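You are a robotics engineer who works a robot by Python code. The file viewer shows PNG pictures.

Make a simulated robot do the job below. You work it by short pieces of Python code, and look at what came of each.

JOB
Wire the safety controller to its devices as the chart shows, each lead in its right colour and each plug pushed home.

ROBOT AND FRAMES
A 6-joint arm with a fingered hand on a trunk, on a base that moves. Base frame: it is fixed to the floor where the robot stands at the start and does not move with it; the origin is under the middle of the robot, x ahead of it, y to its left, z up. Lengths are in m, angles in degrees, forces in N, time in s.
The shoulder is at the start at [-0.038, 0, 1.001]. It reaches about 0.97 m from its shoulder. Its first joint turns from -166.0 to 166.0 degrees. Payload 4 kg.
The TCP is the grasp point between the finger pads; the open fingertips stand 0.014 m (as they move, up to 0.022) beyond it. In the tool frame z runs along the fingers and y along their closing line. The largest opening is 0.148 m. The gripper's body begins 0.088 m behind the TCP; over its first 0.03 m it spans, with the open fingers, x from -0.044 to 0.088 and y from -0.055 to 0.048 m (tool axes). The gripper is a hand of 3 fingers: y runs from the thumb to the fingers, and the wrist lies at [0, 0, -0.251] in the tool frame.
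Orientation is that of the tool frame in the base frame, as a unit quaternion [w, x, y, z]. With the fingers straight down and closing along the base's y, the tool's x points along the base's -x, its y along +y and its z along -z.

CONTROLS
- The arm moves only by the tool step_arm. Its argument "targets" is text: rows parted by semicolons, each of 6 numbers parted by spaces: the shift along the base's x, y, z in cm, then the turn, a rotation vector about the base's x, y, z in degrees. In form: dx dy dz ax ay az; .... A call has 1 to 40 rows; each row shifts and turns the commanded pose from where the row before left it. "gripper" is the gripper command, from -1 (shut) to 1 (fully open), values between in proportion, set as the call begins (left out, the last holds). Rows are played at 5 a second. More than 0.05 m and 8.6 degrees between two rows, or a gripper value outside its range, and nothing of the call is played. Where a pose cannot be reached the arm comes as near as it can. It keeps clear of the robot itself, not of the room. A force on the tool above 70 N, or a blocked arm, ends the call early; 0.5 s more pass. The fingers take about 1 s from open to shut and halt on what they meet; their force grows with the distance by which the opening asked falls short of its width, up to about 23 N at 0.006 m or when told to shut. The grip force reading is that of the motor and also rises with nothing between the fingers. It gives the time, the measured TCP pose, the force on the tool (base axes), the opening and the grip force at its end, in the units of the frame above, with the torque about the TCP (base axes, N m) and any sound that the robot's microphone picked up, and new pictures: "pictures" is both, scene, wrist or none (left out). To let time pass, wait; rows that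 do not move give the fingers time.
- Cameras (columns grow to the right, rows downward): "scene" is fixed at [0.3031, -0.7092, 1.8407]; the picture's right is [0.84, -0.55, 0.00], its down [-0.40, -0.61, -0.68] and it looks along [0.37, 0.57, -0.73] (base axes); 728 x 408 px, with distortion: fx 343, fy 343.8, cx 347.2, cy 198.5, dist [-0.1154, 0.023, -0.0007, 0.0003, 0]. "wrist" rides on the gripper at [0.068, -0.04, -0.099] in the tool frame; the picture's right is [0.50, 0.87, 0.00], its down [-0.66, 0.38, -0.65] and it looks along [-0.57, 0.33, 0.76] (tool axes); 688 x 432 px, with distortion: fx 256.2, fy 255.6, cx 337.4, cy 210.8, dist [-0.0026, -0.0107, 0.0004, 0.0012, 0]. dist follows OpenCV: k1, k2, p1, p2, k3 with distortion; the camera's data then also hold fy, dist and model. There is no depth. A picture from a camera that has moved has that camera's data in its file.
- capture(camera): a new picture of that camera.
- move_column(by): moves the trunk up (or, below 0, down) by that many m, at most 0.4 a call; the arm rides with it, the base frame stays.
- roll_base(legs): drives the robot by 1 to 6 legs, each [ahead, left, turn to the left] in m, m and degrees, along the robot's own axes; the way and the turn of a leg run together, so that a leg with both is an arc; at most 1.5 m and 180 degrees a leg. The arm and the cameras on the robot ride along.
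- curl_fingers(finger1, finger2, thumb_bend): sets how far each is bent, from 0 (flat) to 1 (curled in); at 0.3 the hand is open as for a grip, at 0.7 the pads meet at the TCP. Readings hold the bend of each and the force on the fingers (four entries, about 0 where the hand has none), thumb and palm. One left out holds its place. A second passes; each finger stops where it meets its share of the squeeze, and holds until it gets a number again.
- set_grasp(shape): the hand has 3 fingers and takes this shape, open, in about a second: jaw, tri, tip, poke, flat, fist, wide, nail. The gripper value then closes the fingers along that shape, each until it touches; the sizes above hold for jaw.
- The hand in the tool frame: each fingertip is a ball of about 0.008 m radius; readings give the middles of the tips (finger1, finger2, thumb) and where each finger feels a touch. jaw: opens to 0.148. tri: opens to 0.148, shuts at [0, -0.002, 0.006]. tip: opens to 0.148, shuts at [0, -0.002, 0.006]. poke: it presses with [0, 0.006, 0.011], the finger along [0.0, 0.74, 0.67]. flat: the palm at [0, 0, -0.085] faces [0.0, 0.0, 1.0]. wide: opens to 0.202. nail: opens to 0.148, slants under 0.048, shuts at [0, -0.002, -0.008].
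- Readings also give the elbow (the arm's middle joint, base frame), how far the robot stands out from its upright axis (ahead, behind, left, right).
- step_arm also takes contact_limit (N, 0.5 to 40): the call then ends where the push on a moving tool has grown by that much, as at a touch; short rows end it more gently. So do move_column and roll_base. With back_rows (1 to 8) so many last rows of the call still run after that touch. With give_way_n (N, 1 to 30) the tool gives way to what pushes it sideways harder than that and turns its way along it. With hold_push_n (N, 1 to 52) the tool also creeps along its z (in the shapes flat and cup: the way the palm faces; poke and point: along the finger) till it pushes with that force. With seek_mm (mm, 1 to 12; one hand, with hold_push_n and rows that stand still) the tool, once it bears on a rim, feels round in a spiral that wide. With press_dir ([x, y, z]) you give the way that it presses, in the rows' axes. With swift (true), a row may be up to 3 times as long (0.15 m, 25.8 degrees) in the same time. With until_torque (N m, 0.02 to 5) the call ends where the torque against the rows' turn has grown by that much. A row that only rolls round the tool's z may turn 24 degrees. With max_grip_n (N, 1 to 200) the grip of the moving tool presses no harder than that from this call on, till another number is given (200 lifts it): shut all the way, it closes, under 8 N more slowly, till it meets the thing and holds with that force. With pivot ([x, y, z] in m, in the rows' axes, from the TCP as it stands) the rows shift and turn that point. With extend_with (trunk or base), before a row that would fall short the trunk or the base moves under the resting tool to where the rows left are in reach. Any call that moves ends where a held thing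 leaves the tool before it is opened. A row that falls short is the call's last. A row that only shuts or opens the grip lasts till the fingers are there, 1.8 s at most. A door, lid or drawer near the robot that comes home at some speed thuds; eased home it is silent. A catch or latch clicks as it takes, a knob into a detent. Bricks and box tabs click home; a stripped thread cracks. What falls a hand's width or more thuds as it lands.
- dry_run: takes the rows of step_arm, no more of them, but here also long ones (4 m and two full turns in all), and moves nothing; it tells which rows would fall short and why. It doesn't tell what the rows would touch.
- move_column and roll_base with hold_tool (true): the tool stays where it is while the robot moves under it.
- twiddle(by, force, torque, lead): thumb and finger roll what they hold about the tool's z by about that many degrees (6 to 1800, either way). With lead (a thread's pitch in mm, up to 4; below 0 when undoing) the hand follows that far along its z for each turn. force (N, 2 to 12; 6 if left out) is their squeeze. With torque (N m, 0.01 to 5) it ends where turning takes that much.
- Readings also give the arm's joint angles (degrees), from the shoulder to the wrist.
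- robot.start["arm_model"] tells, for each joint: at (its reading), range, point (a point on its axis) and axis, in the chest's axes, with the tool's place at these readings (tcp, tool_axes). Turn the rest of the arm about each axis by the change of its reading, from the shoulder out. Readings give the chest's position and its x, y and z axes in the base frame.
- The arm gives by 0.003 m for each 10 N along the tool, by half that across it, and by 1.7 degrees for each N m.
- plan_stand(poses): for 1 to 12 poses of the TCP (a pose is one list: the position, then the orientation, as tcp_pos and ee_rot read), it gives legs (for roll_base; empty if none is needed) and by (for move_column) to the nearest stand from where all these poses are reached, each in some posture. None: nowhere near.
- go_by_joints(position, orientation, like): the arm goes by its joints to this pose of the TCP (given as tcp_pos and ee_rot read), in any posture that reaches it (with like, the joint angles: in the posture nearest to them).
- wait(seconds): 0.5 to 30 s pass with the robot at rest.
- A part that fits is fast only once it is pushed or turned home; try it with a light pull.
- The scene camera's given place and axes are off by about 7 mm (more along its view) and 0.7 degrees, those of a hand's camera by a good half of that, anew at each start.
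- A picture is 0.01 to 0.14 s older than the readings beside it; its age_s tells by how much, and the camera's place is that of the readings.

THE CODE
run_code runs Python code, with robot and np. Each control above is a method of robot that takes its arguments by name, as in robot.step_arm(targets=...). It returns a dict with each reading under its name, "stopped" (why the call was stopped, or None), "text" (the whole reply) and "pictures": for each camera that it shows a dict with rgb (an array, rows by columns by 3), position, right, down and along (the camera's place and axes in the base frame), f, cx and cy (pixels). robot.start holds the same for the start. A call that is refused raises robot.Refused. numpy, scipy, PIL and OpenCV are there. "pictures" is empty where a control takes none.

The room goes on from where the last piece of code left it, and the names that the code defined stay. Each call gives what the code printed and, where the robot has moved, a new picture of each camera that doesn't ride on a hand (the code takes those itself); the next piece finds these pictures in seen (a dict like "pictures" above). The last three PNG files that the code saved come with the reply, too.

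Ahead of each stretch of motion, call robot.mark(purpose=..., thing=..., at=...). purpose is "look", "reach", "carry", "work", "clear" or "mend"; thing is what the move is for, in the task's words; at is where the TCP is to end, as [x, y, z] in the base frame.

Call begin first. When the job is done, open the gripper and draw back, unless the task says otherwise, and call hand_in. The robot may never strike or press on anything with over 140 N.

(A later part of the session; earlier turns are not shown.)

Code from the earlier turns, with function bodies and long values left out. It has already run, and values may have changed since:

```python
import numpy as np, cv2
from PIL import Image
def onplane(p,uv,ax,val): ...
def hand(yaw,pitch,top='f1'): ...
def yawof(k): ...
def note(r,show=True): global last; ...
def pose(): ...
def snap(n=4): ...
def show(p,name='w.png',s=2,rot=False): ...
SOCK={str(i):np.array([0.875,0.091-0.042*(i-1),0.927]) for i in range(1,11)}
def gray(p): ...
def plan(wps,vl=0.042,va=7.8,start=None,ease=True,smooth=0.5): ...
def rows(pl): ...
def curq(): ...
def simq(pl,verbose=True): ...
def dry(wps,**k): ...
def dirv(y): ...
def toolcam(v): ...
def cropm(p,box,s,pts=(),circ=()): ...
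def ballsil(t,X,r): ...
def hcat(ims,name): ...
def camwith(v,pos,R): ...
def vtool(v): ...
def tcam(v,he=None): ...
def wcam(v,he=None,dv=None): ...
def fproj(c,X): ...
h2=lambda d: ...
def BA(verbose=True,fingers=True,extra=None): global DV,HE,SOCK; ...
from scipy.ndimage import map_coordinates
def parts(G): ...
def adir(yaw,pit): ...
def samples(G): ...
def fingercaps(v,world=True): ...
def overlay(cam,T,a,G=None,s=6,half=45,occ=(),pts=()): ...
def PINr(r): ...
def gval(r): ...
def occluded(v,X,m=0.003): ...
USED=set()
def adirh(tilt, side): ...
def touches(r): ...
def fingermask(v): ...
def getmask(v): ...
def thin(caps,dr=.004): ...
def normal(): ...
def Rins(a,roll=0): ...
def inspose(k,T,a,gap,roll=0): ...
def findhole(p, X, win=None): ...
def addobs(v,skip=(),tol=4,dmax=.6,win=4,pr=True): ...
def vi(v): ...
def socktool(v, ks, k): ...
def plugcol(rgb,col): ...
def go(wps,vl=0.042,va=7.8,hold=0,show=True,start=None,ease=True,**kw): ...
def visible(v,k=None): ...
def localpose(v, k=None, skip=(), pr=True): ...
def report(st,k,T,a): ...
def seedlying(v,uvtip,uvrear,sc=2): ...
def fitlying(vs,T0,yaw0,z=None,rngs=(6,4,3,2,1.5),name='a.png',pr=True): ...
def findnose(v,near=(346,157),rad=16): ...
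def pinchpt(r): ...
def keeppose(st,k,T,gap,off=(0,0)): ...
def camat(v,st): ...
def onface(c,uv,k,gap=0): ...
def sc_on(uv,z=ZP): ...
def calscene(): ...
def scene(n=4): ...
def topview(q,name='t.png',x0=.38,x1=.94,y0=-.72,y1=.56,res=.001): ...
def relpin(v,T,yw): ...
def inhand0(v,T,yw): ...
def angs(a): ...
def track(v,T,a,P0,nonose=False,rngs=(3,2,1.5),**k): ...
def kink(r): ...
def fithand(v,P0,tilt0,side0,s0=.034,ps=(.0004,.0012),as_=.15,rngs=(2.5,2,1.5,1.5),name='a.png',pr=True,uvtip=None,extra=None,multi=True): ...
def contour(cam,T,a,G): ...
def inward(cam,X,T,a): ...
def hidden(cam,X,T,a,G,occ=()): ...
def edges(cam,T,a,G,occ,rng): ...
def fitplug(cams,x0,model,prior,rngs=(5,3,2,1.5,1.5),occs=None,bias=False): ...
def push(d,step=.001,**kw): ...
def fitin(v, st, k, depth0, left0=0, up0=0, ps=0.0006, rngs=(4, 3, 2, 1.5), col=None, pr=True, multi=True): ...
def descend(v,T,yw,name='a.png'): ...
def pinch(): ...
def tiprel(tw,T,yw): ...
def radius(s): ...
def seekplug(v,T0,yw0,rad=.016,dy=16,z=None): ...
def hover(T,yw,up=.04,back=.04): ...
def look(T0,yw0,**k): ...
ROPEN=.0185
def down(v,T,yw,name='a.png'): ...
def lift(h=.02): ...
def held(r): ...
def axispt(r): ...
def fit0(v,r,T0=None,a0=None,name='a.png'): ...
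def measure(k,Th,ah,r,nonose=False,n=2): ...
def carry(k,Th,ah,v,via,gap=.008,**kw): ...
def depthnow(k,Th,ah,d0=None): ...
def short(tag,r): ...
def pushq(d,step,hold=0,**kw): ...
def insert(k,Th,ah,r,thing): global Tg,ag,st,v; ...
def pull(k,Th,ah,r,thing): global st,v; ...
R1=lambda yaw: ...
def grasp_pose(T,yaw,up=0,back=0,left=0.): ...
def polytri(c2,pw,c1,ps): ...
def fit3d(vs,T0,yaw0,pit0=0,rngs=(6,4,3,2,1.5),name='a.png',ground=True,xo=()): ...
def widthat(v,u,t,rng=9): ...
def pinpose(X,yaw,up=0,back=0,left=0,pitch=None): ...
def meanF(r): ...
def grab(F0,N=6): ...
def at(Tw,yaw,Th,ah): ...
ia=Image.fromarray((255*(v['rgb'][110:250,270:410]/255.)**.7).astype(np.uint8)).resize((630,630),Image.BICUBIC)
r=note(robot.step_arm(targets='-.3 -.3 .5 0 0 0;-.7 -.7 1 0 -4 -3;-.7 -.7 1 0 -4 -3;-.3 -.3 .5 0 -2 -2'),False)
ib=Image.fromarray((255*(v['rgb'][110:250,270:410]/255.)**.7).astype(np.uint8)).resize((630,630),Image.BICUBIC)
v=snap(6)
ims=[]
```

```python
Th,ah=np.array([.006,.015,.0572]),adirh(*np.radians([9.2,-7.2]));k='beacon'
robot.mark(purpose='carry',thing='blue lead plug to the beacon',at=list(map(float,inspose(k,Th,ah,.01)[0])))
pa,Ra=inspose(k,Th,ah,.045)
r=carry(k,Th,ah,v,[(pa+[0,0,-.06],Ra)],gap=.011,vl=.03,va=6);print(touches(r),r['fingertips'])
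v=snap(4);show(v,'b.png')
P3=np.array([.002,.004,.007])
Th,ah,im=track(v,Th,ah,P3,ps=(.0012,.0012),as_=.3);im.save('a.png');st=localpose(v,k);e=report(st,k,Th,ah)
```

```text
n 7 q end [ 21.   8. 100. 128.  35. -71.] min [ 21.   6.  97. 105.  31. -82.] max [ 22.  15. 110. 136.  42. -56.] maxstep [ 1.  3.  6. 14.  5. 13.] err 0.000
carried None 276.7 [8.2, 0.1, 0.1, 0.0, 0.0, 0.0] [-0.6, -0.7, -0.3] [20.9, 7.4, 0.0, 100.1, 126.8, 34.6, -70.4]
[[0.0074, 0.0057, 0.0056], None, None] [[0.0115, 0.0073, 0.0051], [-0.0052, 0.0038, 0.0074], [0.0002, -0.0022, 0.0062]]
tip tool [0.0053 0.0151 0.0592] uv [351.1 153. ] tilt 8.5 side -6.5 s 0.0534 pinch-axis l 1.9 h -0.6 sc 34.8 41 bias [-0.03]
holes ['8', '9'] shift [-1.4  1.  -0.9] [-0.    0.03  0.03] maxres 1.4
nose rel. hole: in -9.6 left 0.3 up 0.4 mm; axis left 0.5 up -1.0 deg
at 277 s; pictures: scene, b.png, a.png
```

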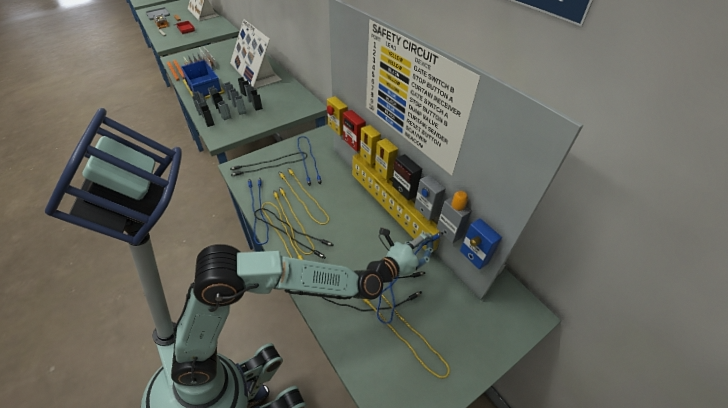

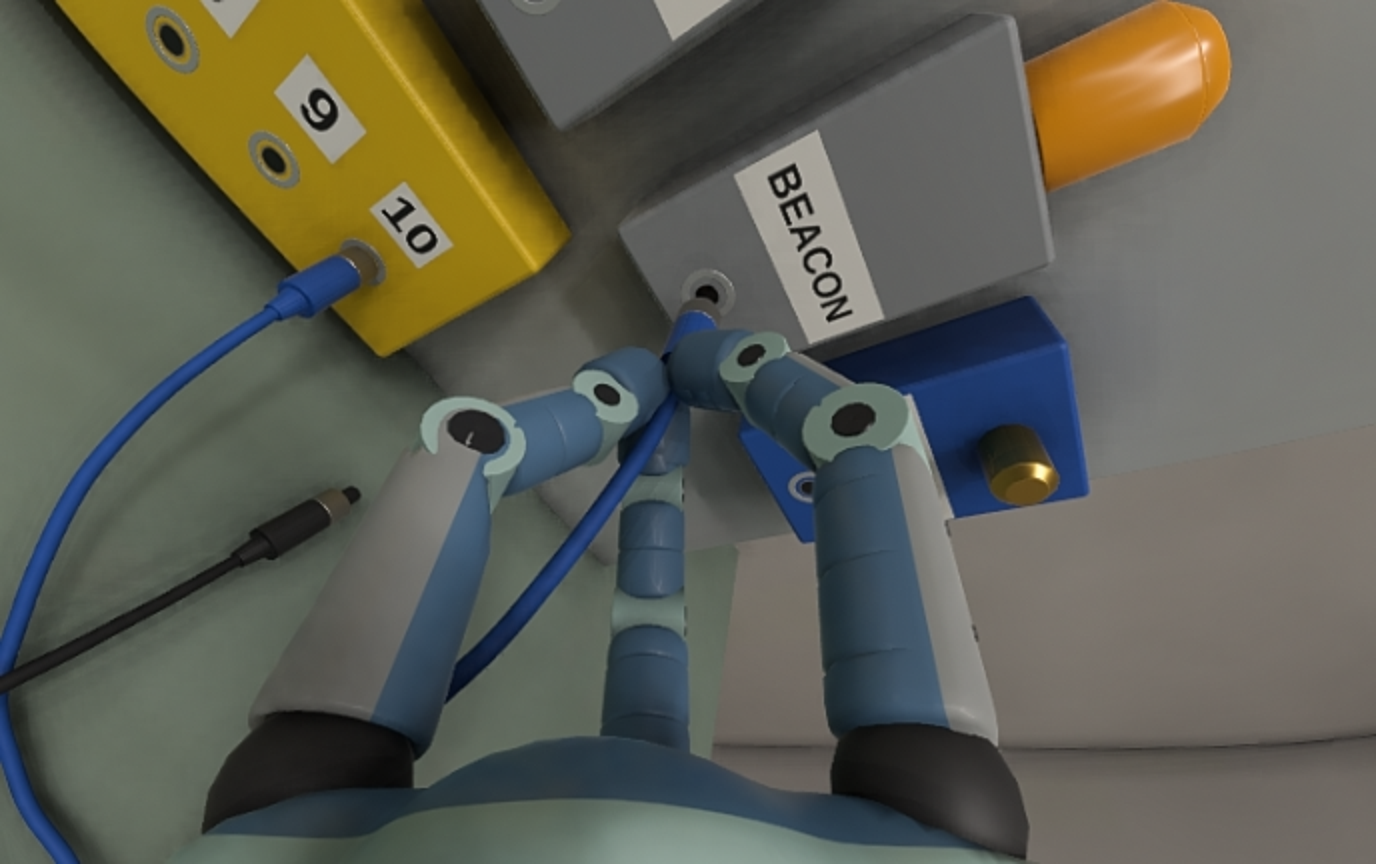

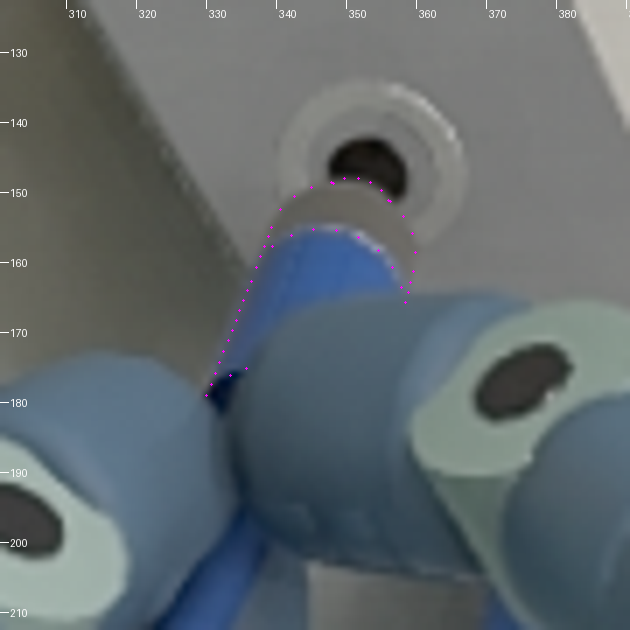

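```python
def ringfit(v,st,k,Th,ah,pr=True):
    # shift of the socket in its face (left, up), from the visible arcs of hole and ring
    c=camat(v,st);n=normal();ey=np.cross([0,0,1.],n);ez=np.array([0,0,1.]);g=cv2.GaussianBlur(np.sqrt(v['rgb'].astype(np.float32)+8),(0,0),.6)
    Tw,aw=st[0]+st[1]@Th,st[1]@ah
    occ=[(st[0]+st[1]@a,st[0]+st[1]@b,r) for a,b,r in fingercaps(v,False)]+[(Tw-aw*.003,Tw-aw*.008,.0048),(Tw-aw*.0125,Tw-aw*.04,.009)]
    def vis(X):
        o=c['position'];ok=np.ones(len(X),bool)
        for A_,B_,rr in occ:
            for f in np.linspace(0,1,7):
                P=A_+(B_-A_)*f;d=X-o;d/=np.linalg.norm(d,axis=1)[:,None];w=P-o;ok&=np.linalg.norm(w-d*(d@w)[:,None],axis=1)>rr
        return ok
    th=np.linspace(0,2*np.pi,48,endpoint=False);U=np.outer(np.cos(th),ey)+np.outer(np.sin(th),ez)
    def sm(X):
        uv=fproj(c,X);return np.stack([map_coordinates(g[...,i],[uv[:,1],uv[:,0]],order=1,mode='nearest') for i in range(3)],1)
    def score(x,R,m):
        C=SOCK[k]+ey*x[0]+ez*x[1];d=sm(C+U[m]*(R+.0005))-sm(C+U[m]*(R-.0005));return np.linalg.norm(d.mean(0))*m.sum() if m.any() else 0
    ms=[vis(SOCK[k]+U*R) for R in RRING];gr=np.arange(-.0025,.00251,.00025)
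    S=np.array([[sum(score((a,b),R,m)*w for R,m,w in zip(RRING,ms,(.6,1))) for b in gr] for a in gr]);i,j=np.unravel_index(S.argmax(),S.shape)
    from scipy.optimize import minimize
    s=minimize(lambda x:-sum(score(x[:2]*1e-3,R+dR*1e-3,m)*w for R,m,w,dR in zip(RRING,ms,(.6,1),(0,x[2])))+20*x[2]**2,[gr[i]*1e3,gr[j]*1e3,0],method='Nelder-Mead',options=dict(xatol=.02,fatol=.01,initial_simplex=np.array([gr[i]*1e3,gr[j]*1e3,0])+np.r_[[[0,0,0]],np.eye(3)*.2]))
    if pr: print('ring shift mm',s.x.round(2),'pts',[int(m.sum()) for m in ms],'score %.0f'%-s.fun)
    C=SOCK[k]+(ey*s.x[0]+ez*s.x[1])*1e-3;ringfit.pts=np.concatenate([fproj(c,C+U[m][::2]*R) for R,m in zip(RRING,ms) if m.any()])
    return (st[0]-(C-SOCK[k]),st[1])
# outer radius of the ring from an open socket
c=camat(v,st);n=normal();ey=np.cross([0,0,1.],n);th=np.linspace(0,2*np.pi,48);U=np.outer(np.cos(th),ey)+np.outer(np.sin(th),[0,0,1.])
pr_=[]
for R in np.arange(.003,.013,.00025):
    uv=fproj(c,SOCK['9']+U*R);pr_.append((round(R*1e3,2),int(map_coordinates(v['rgb'][...,2].astype(float),[uv[:,1],uv[:,0]],order=1).mean())))
print(pr_)
```

```text
[(np.float64(3.0), 14), (np.float64(3.25), 13), (np.float64(3.5), 13), (np.float64(3.75), 15), (np.float64(4.0), 21), (np.float64(4.25), 28), (np.float64(4.5), 37), (np.float64(4.75), 44), (np.float64(5.0), 50), (np.float64(5.25), 54), (np.float64(5.5), 56), (np.float64(5.75), 58), (np.float64(6.0), 61), (np.float64(6.25), 64), (np.float64(6.5), 67), (np.float64(6.75), 71), (np.float64(7.0), 75), (np.float64(7.25), 79), (np.float64(7.5), 83), (np.float64(7.75), 86), (np.float64(8.0), 88), (np.float64(8.25), 89), (np.float64(8.5), 89), (np.float64(8.75), 87), (np.float64(9.0), 84), (np.float64(9.25), 80), (np.float64(9.5), 74), (np.float64(9.75), 68), (np.float64(10.0),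 62), (np.float64(10.25), 55), (np.float64(10.5), 48), (np.float64(10.75), 42), (np.float64(11.0), 35), (np.float64(11.25), 30), (np.float64(11.5), 26), (np.float64(11.75), 23), (np.float64(12.0), 21), (np.float64(12.25), 20), (np.float64(12.5), 19), (np.float64(12.75), 18)]
at 277 s; pictures: none, as the robot has not moved
```

```python
RRING=(.0043,.0103)
st=ringfit(v,st,k,Th,ah);e=report(st,k,Th,ah)
i0=cropm(dict(rgb=v['rgb']),(325,120,385,180),10,ringfit.pts)
robot.mark(purpose='work',thing='blue lead plug into the beacon',at=list(map(float,inspose(k,Th,ah,-.008)[0])))
r=go([keeppose(st,k,Th,.005),keeppose(st,k,Th,-.008)],vl=.003,start=st,ease=False,contact_limit=4,show=False);short('push 1',r);print(touches(r),r['fingertips'])
v=snap(3);st=localpose(v,k,skip=(k,));T2,a2,im=track(v,Th,ah,P3,ps=(.0012,.0012),as_=.3,nonose=True)
st=ringfit(v,st,k,Th,ah);report(st,k,Th,ah);report(st,k,T2,a2)
hcat([i0,cropm(dict(rgb=v['rgb']),(325,120,385,180),10,ringfit.pts)],'a.png')
```

```text
ring shift mm [-0.15  0.12  0.08] pts [30, 33] score 130
nose rel. hole: in -9.6 left 0.4 up 0.3 mm; axis left 0.5 up -1.0 deg
push 1 | t 278.7 stop True F [0.3, 0.1, -0.1] ff [9.0, 0.1, 0.0, 0.0, 0.0, 0.0] []
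[[0.007, 0.0056, 0.0058], None, None] [[0.0115, 0.0073, 0.0051], [-0.0049, 0.004, 0.0055], [0.0002, -0.0022, 0.0062]]
holes ['8', '9'] shift [-0.6  1.3  0.1] [0.02 0.01 0.02] maxres 1.3
tip tool [0.0069 0.0155 0.0583] uv [352.8 152.1] tilt 9.9 side -6.7 s 0.0527 pinch-axis l 1.3 h -1.0 sc 24.8 32 bias [0.1]
ring shift mm [ 0.44  0.26 -0.16] pts [0, 30] score 28
nose rel. hole: in 4.4 left -0.7 up -1.3 mm; axis left 0.5 up -0.9 deg
nose rel. hole: in 3.6 left -0.4 up 0.4 mm; axis left 0.3 up 0.4 deg
at 279 s; pictures: scene, a.png
```

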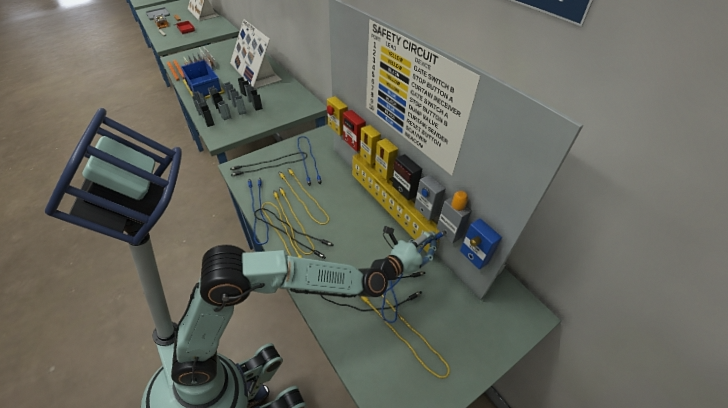

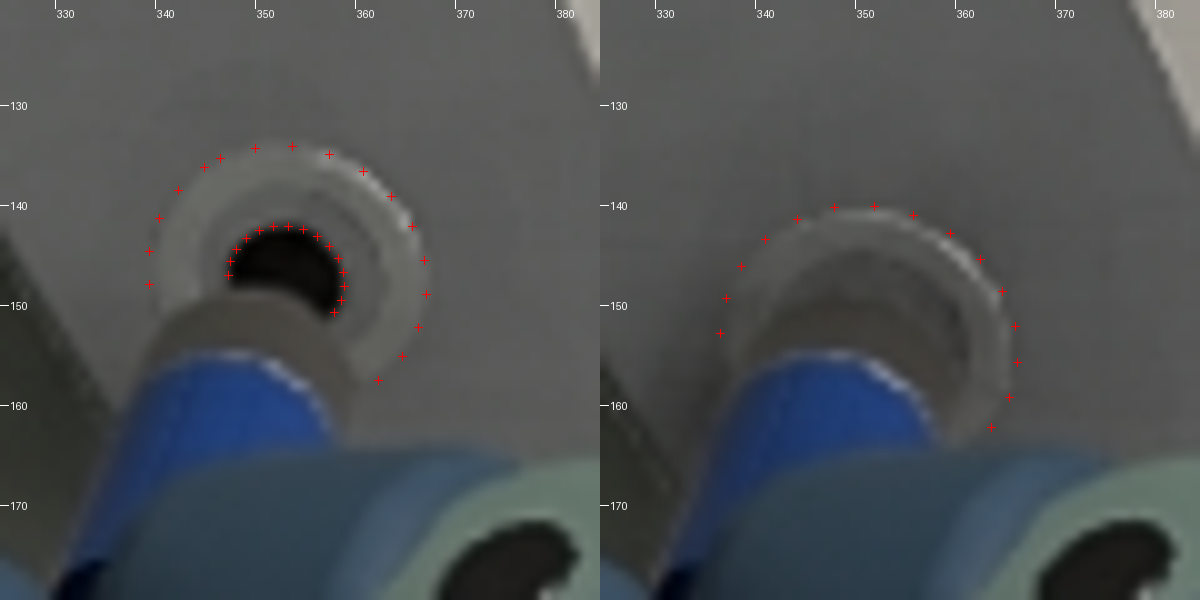

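```python
r=pushq(.013,.0033,contact_limit=16);short('push 2',r);print(touches(r),r['fingertips'])
v=snap(3);st=localpose(v,k,skip=(k,));report(st,k,T2,a2);Tw,aw,x,im=fitin(v,st,k,.007);im.save('a.png')
```

```text
push 2 | t 279.9 stop False F [-13.2, -0.2, -1.2] ff [9.9, 0.0, 0.1, 0.0, 0.1, 0.0] ['heard: snap']
[[0.0065, 0.0064, 0.0061], None, None] [[0.0122, 0.006, 0.0042], [-0.0047, 0.0033, 0.0064], [0.0002, -0.0022, 0.0062]]
holes ['8', '9'] shift [-0.5  0.9  0.1] [0.02 0.01 0.02] maxres 0.9
nose rel. hole: in 10.8 left -0.1 up 1.8 mm; axis left 0.2 up 0.5 deg
in socket: depth 9.5 left 0.2 up -0.4 mm, axis left 2.3 up -1.9, sc 26.2 n 34
   f1 s 53.2 left 5.7 up 9.5  to face 43.5
   f2 s 52.6 left -0.1 up -6.7  to face 43.2
   th s 53.2 left 7.0 up -5.1  to face 44.1
at 280 s; pictures: scene, a.png
```

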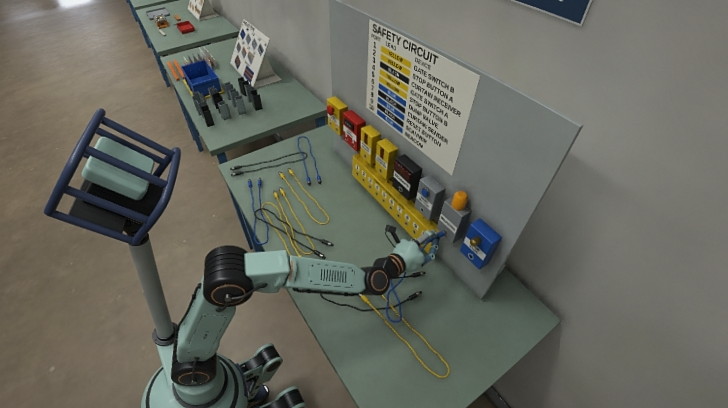

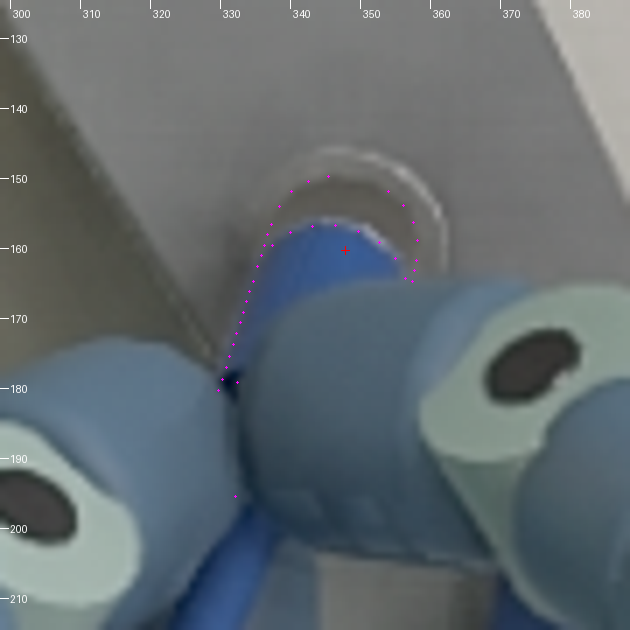

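```python
robot.mark(purpose='work',thing='light pull on the blue plug in the beacon',at=list(map(float,pose()[0]-normal()*.002)))
r=pushq(-.0066,.0033,hold=2);short('pull',r);print(meanF(r))
v=snap(3);st=localpose(v,k,skip=(k,));report(st,k,T2,a2);Tw,aw,x,im=fitin(v,st,k,.008);im.save('a.png')
q=scene();topview(q,'b.png')
```

```text
pull | t 281.0 stop False F [-0.9, 0.2, -0.4] ff [8.9, 0.0, 0.1, 0.0, 0.0, 0.1] []
[-1.35 -0.64 -0.77]
holes ['8', '9'] shift [-0.7  1.   0.3] [0.02 0.01 0.02] maxres 1.0
nose rel. hole: in 10.6 left 0.7 up 0.9 mm; axis left 0.3 up 0.3 deg
in socket: depth 9.8 left 0.4 up -0.6 mm, axis left -1.0 up -3.5, sc 28.3 n 36
   f1 s 53.6 left 3.0 up 7.3  to face 43.2
   f2 s 52.8 left -2.1 up -8.5  to face 43.4
   th s 53.9 left 5.0 up -6.9  to face 44.3
at 281 s; pictures: scene, a.png, b.png
```

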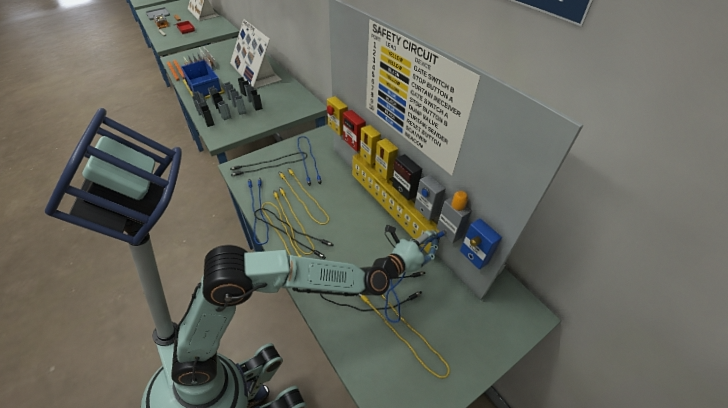

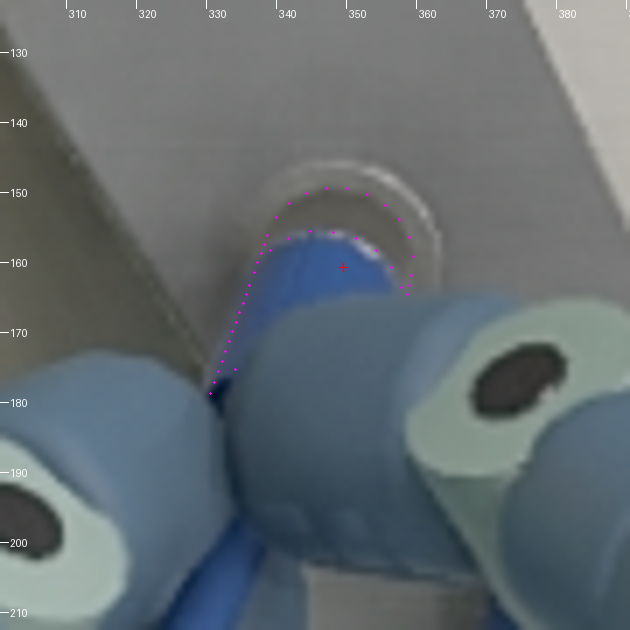

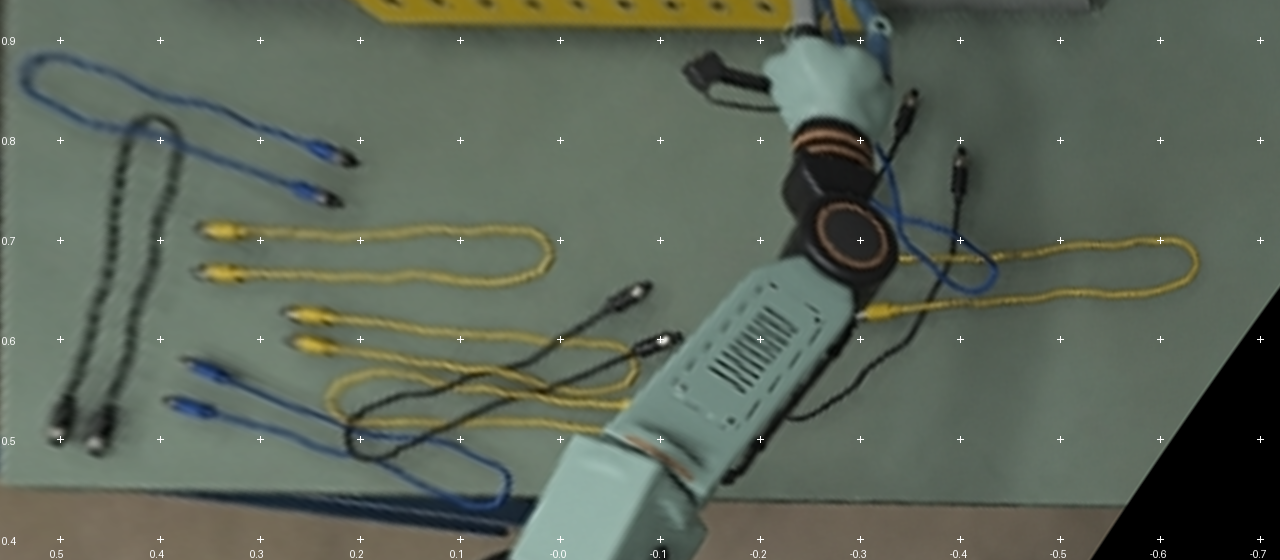

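```python
r=pushq(-.0027,.0027,hold=2);short('pull',r);F=meanF(r);print(F)
if F[0]>1.5:
    USED.add('beacon')
    p0,R0=pose()
    robot.mark(purpose='clear',thing='blue plug in the beacon',at=list(map(float,p0+[-.02,0,.03])))
    r=note(robot.step_arm(targets='.1 0 0 0 0 0;0 0 0 0 0 0',gripper=gval(ROPEN),max_grip_n=8),False)
    COL='black';X=np.array([.705,-.297,.868]);yc=-18
    robot.mark(purpose='reach',thing='black lead',at=list(map(float,pinpose(X,yc,pitch=47)[0])))
    wps=[(p0+[-.006,0,.022],R0),(p0+[-.05,.02,.04],hand(4,20)),(np.array([.70,-.265,1.02]),hand(-6,44)),pinpose(X,yc,.06,.035,pitch=47)]
    simq(plan(wps))
    r=go(wps,hold=1)
    v=snap(3);show(v,'b.png');q=scene();topview(q,'a.png')
```

```text
pull | t 281.7 stop False F [3.9, 0.5, -0.4] ff [8.1, 0.0, 0.0, 0.0, 0.0, 0.0] []
[ 4.53 -1.03 -0.05]
n 9 q end [  2.  -9. 114. -29.  22.  99.] min [  2. -10.  97. -29.  18. -66.] max [ 21.   8. 114. 123.  33.  99.] maxstep [ 4.  6.  5. 30.  7. 31.] err 0.000
stop: None | t 285.0 tcp [0.6725, -0.2854, 0.936] F [-1.5, 0.0, 0.8] T [0.02, -0.02, 0.0] bend [0.64, 0.64, 0.65] ff [0.0, 0.0, 0.1, 0.1, 0.0, 0.0] q [2.2, -9.2, 0.0, 114.7, -29.7, 21.1, 100.1]
    ["joints allow a turn about the tool's z of: [70.0, -270.0]"]
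    err mm [ 0.6  0.8 -0.6] deg [ 0.09 -0.26  0.17]
at 285 s; pictures: scene, b.png, a.png
```

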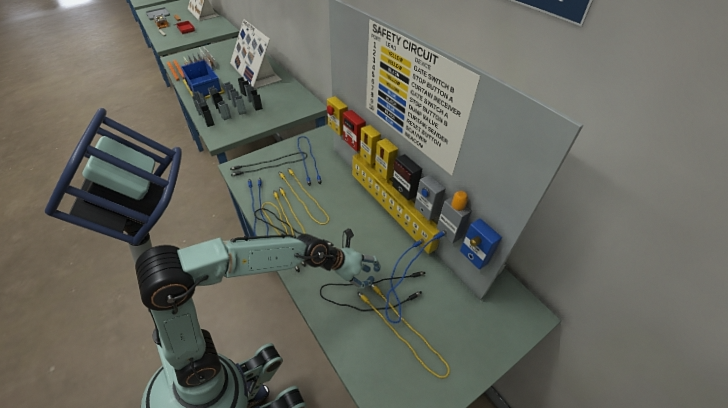

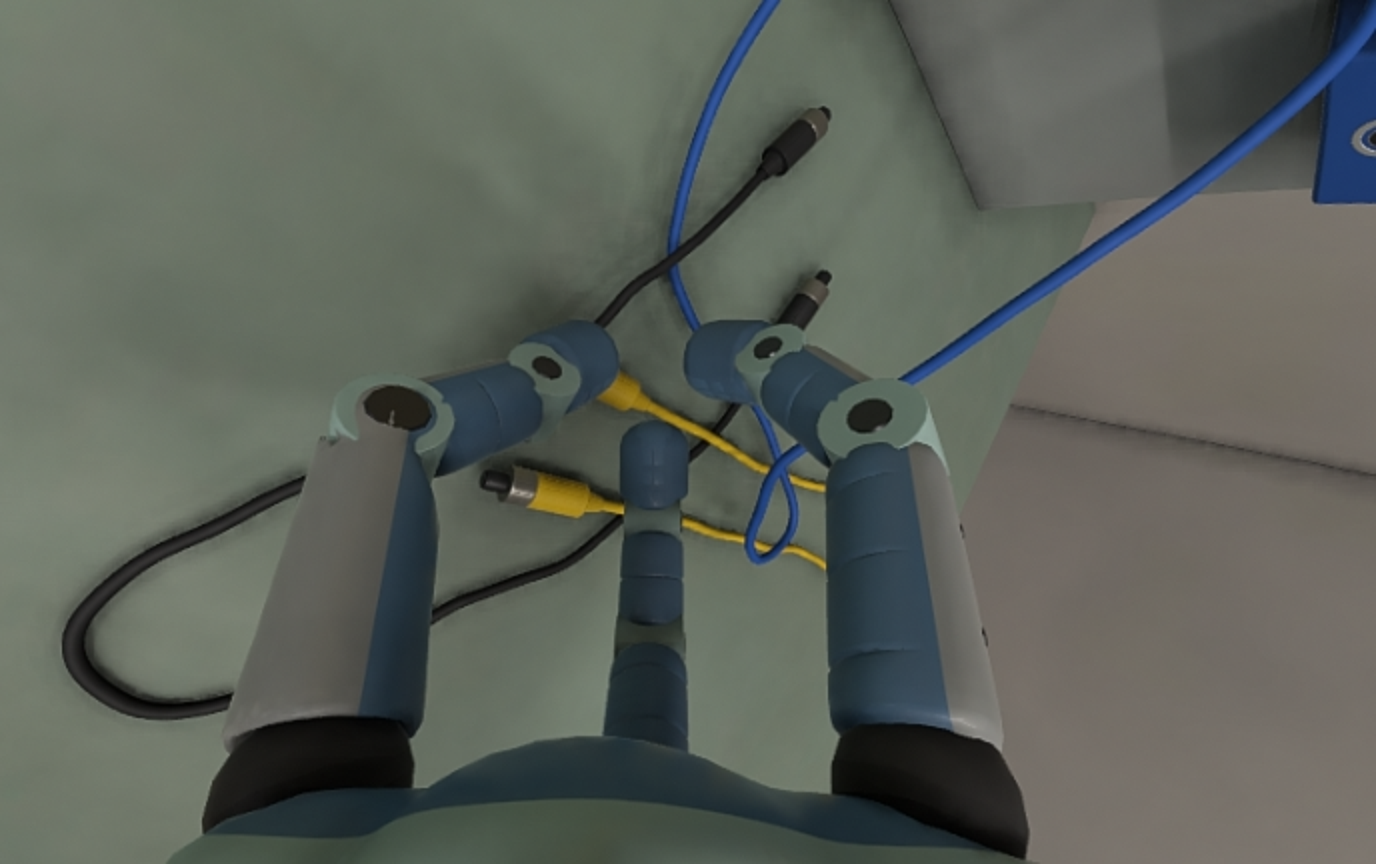

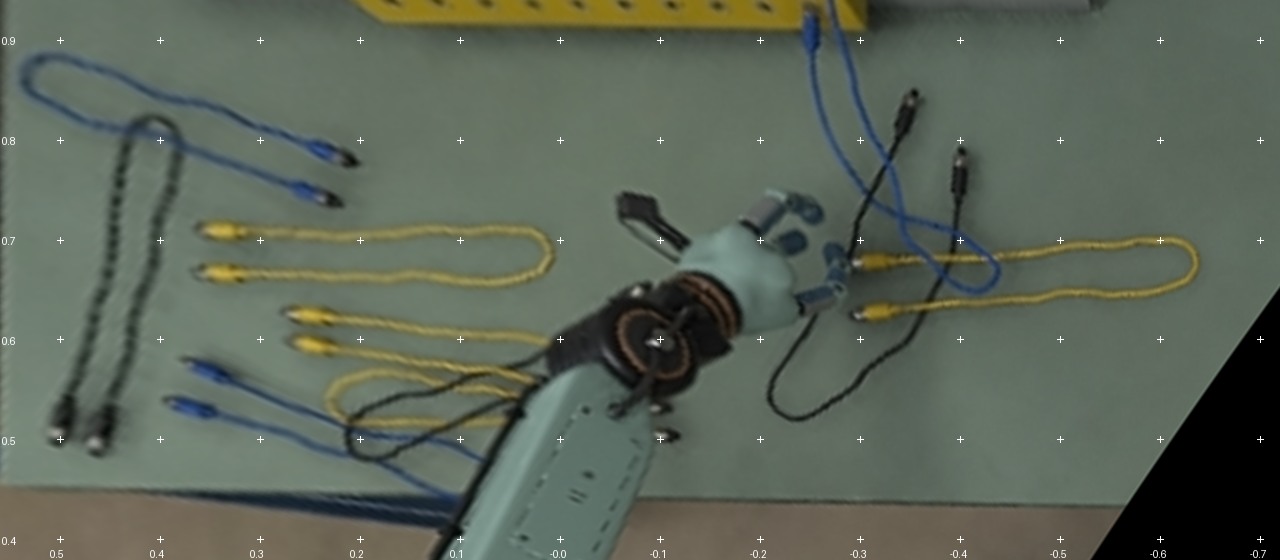

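```python
def colresp(rgb,col,sig=.7):
    a=cv2.GaussianBlur(rgb.astype(np.float32),(0,0),sig)+4;r_,g_,b_=np.log(a[...,0]),np.log(a[...,1]),np.log(a[...,2])
    if col=='blue': return b_-(r_+g_)/2
    if col=='yellow': return (r_+g_)/2-b_
    return -(r_+g_+b_)/3-1.5*np.clip(b_-(r_+g_)/2,0,None)
def centre(R,u,t,rng=7):
    t=np.array(t,float);t/=np.linalg.norm(t);n=np.array([t[1],-t[0]]);ds=np.arange(-rng,rng+.01,.1);pr=0
    for tt in(-1.5,0,1.5):
        Q=np.array(u)+t*tt+ds[:,None]*n;pr=pr+map_coordinates(R,[Q[:,1],Q[:,0]],order=1,mode='nearest')/3
    lo=max(pr[:len(ds)//2].min(),pr[len(ds)//2:].min());j=(pr-.01*np.abs(ds)).argmax();m=pr>(pr[j]+lo)/2
    a=b=j
    while a>0 and m[a-1]: a-=1
    while b<len(m)-1 and m[b+1]: b+=1
    return np.array(u)+n*(ds[a]+ds[b])/2,(b-a)*.1
def cable3d(v,q,pts,col=None,zmax=.90,sc=2,c2=None,pr=True):
    col=col or COL;c=wcam(v);c2=c2 or q;R=colresp(v['rgb'],col);R2=colresp(c2['rgb'],col,.8);P=np.array(pts,float)/sc-.5*(sc>1);Tn_=np.gradient(P,axis=0);out=[]
    zs=np.arange(.848,zmax,.0005)
    for u,t in zip(P,Tn_):
        u,w=centre(R,u,t);X=np.array([onplane(c,u,2,z) for z in zs]);uv=fproj(c2,X);s=map_coordinates(R2,[uv[:,1],uv[:,0]],order=3);j=s.argmax()
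        m=s>s[j]-.25*(s[j]-s.min());a=b=j
        while a>0 and m[a-1]: a-=1
        while b<len(m)-1 and m[b+1]: b+=1
        j=(a+b)//2;out.append(X[j])
        if pr: print(X[j].round(4),'span mm %.0f'%((b-a)*.5),'dia %.1f'%(w*(X[j]-c['position'])@c['along']/256*1e3))
    return np.array(out)
q=scene(8)
C=cable3d(v,q,[(752,186),(725,215),(698,240),(650,276),(628,294),(606,318)])
T0,y0=seedlying(v,(828,112),(762,176));T3,y3,p3=fit3d([v],T0,y0,-5,rngs=(3,2,1.5))
```

```text
[ 0.7948 -0.3352  0.856 ] span mm 8 dia 4.3
[ 0.7682 -0.3226  0.866 ] span mm 7 dia 4.0
[ 0.7524 -0.3184  0.8635] span mm 7 dia 4.3
[ 0.7259 -0.3058  0.8645] span mm 6 dia 4.4
[ 0.7142 -0.3005  0.865 ] span mm 5 dia 4.3
[ 0.7014 -0.2981  0.8635] span mm 5 dia 4.4
tip [ 0.8532 -0.3551  0.855 ] yaw -23.8 pitch -12.3 70 57 cone [ 0.8112 -0.3366  0.865 ]
at 285 s; pictures: a.png
```

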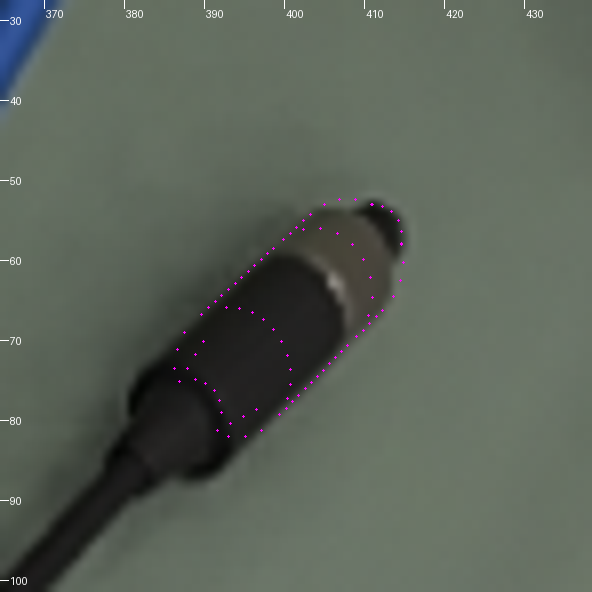

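```python
def wcrop(v,box=(250,100,430,260),s=3.5):
    return Image.fromarray((255*(v['rgb'][box[1]:box[3],box[0]:box[2]]/255.)**.7).astype(np.uint8)).resize((int((box[2]-box[0])*s),int((box[3]-box[1])*s)),Image.BICUBIC)
X=np.array([.717,-.302,.8595]);yc=-20
r=go([pinpose(X,yc,.02,.004,pitch=51),pinpose(X,yc,pitch=51)],vl=.02,start=vtool(v),hold=1)
v=snap(1);ia=wcrop(v)
r=note(robot.curl_fingers(finger2=.80,thumb_bend=.80),False);short('pair',r);print(r['fingertips'])
v=snap(1);ib=wcrop(v);hcat([ia,ib],'b.png')
```

```text
stop: None | t 286.9 tcp [0.7187, -0.3037, 0.8705] F [1.2, 0.5, 7.7] T [-0.13, 0.14, 0.04] bend [0.64, 0.66, 0.65] ff [0.1, 5.9, 0.1, 0.1, 1.7, 0.1] q [4.4, 3.0, 0.0, 108.0, -27.4, 19.3, 98.9]
    ['touch: [-, [-0.0346, 0.017, -0.0075], [-0.0046, -0.0197, 0.0147]]', "joints allow a turn about the tool's z of: [70.0, -270.0]"]
    err mm [ 1.  -1.4  2.4] deg [0.02 0.   0.35]
pair | t 288.5 stop False F [0.9, 0.4, 2.8] ff [0.0, 3.3, 0.0, 0.1, 0.1, 0.0] []
[[0.0156, 0.008, 0.0059], [-0.0106, 0.0096, 0.0051], [0.0008, 0.0043, -0.0017]]
at 289 s; pictures: scene, b.png
```

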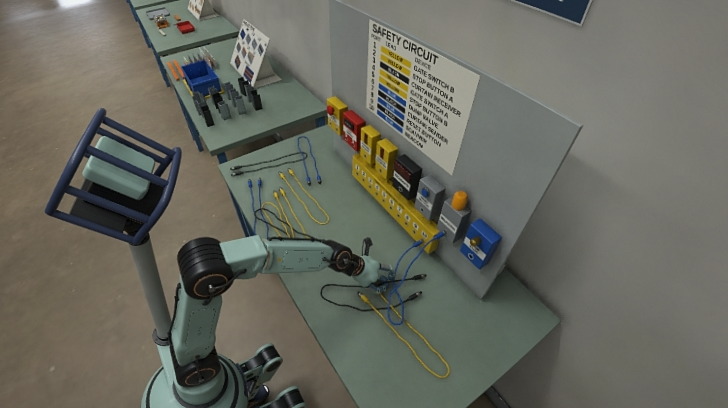

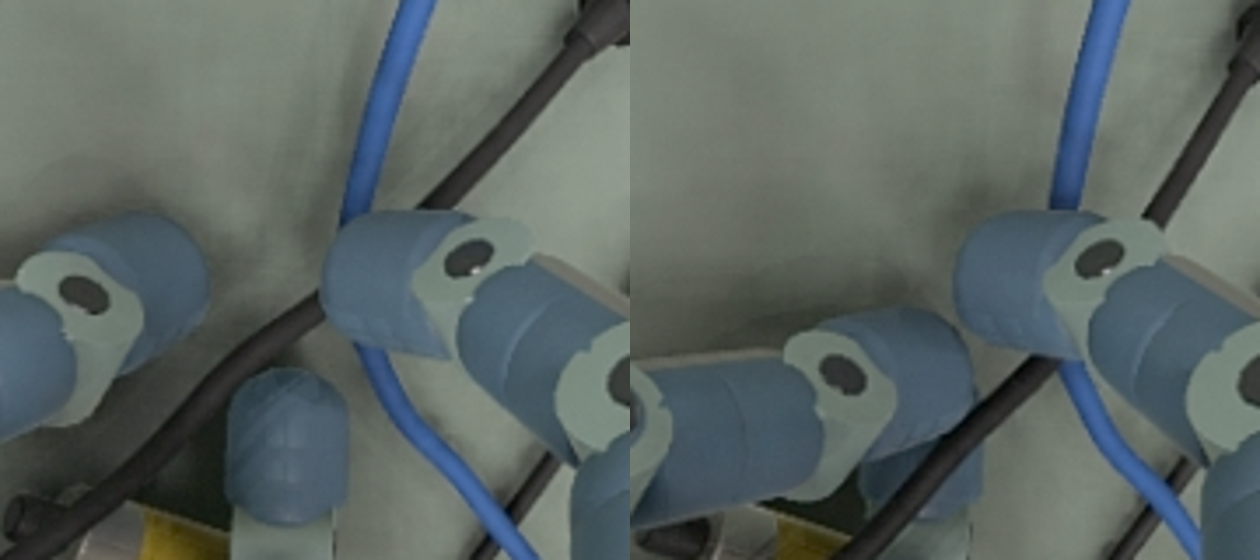

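```python
r=note(robot.curl_fingers(finger1=.69,thumb_bend=.72),False);short('top',r);print(r['fingertips'])
v=snap(1);ia=wcrop(v)
r=note(robot.step_arm(targets='0 0 .3 0 0 0;0 0 .5 0 0 0;0 .2 .7 0 0 0;0 .3 .8 0 0 0'),False);short('lift',r);print(r['fingertips'])
v=snap(1);ib=wcrop(v);hcat([ia,ib],'b.png')
```

```text
top | t 292.3 stop False F [-0.2, 0.4, 1.1] ff [0.1, 1.3, 0.0, 0.0, 0.0, 0.1] []
[[0.0109, 0.0049, 0.0061], [-0.0093, 0.0097, 0.0085], [0.0005, 0.0016, -0.0029]]
lift | t 293.8 stop False F [0.3, 0.2, -0.3] ff [0.0, 0.0, 0.0, 0.0, 0.0, 0.0] []
[[0.0109, 0.0049, 0.0061], [-0.0094, 0.0072, 0.0089], [-0.0003, -0.0031, 0.0024]]
at 294 s; pictures: scene, b.png
```

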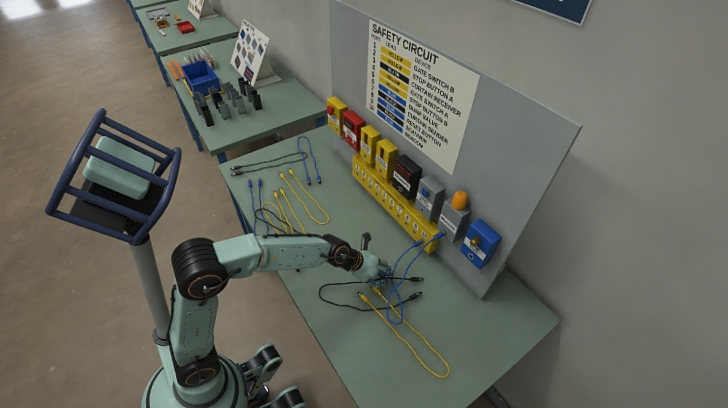

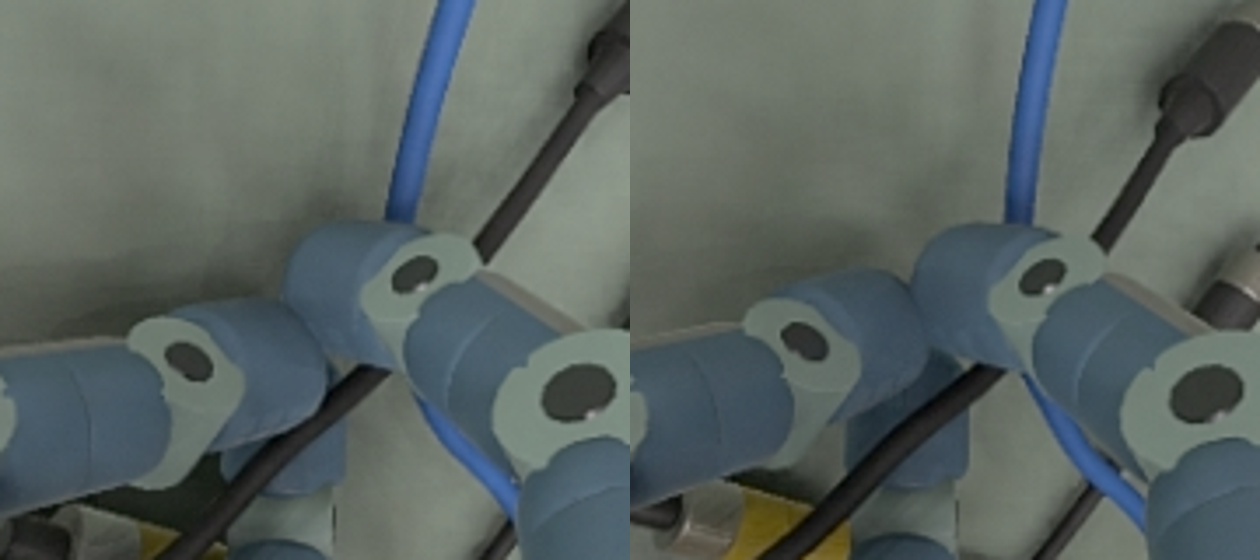

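```python
r=note(robot.step_arm(targets='-.2 -.5 .6 0 0 -3;-.3 -.7 .8 0 0 -4;-.2 -.3 .6 0 0 -2;0 0 0 0 0 0'),False)
v=snap(1);ia=wcrop(v);print(r['fingertips'])
r=note(robot.step_arm(targets=';'.join(['0 0 0 0 0 0']*3),gripper=-1,max_grip_n=10),False);short('shut',r);print(r['fingertips'])
v=snap(1);ib=wcrop(v);hcat([ia,ib],'b.png')
```

```text
[[0.0109, 0.0049, 0.0061], [-0.0094, 0.0072, 0.0089], [-0.0003, -0.0031, 0.0024]]
shut | t 296.4 stop False F [0.6, 0.2, 0.5] ff [0.0, 0.0, 0.1, 0.0, 0.0, 0.0] []
[[0.0077, 0.0041, 0.0083], [-0.0056, 0.0045, 0.0104], [-0.0004, -0.0027, 0.0051]]
at 297 s; pictures: scene, b.png
```

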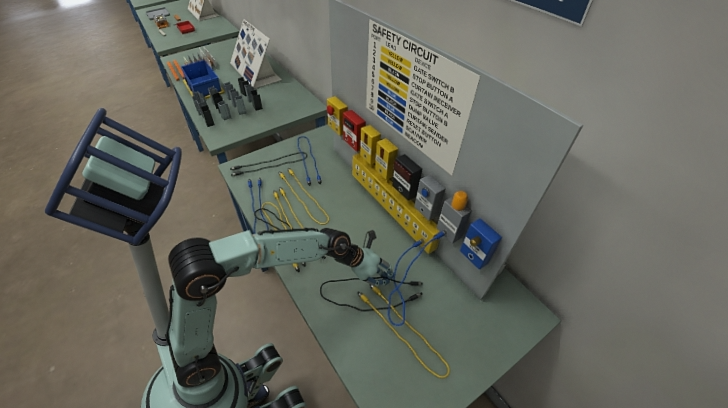

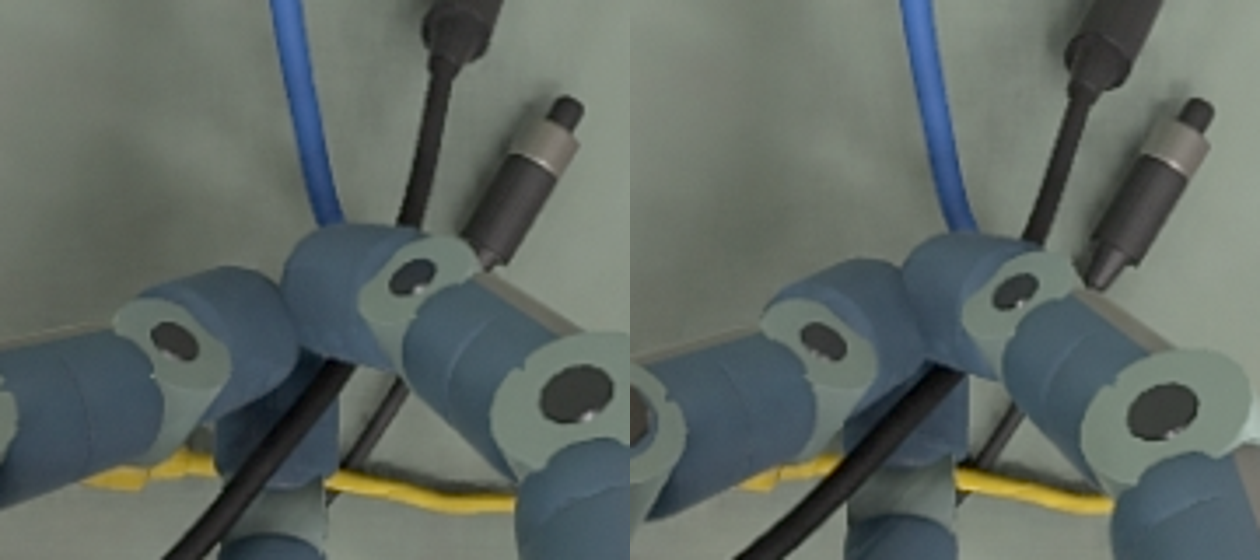

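```python
wps=[pinpose(np.array([.715,-.29,.98]),-22,pitch=55),pinpose(np.array([.73,-.23,1.045]),-14,pitch=60),pinpose(np.array([.745,-.16,1.04]),-8,pitch=62)]
simq(plan(wps,vl=.022,va=6))
robot.mark(purpose='carry',thing='black lead, out of the blue loop',at=list(map(float,wps[-1][0])))
r=go(wps,vl=.022,va=6,start=vtool(v),hold=3)
v=snap(1);show(v,'b.png');q=scene(1)
Image.fromarray(q['rgb'][190:340,300:460]).resize((1120,1050),Image.BICUBIC).save('c.png')
```

```text
n 13 q end [-11.   8.  67. -12.  66.  80.] min [-11.  -1.  67. -30.  31.  80.] max [  3.   8. 103. -11.  66. 107.] maxstep [2. 1. 4. 5. 4. 6.] err 0.000
stop: None | t 300.1 tcp [0.7482, -0.1608, 1.0462] F [0.0, -0.1, 0.0] T [-0.01, 0.01, -0.02] bend [0.68, 0.68, 0.7] ff [0.0, 0.1, 0.1, 0.0, 0.0, 0.0] q [-10.6, 7.5, 0.0, 67.1, -11.9, 64.9, 80.3]
    ['mean force: [-0.09, 0.09, -0.11]', "joints allow a turn about the tool's z of: [90.0, -250.0]"]
    err mm [ 0.8 -0.5 -2.1] deg [ 0.07 -0.38 -0.09]
at 301 s; pictures: scene, b.png, c.png
```

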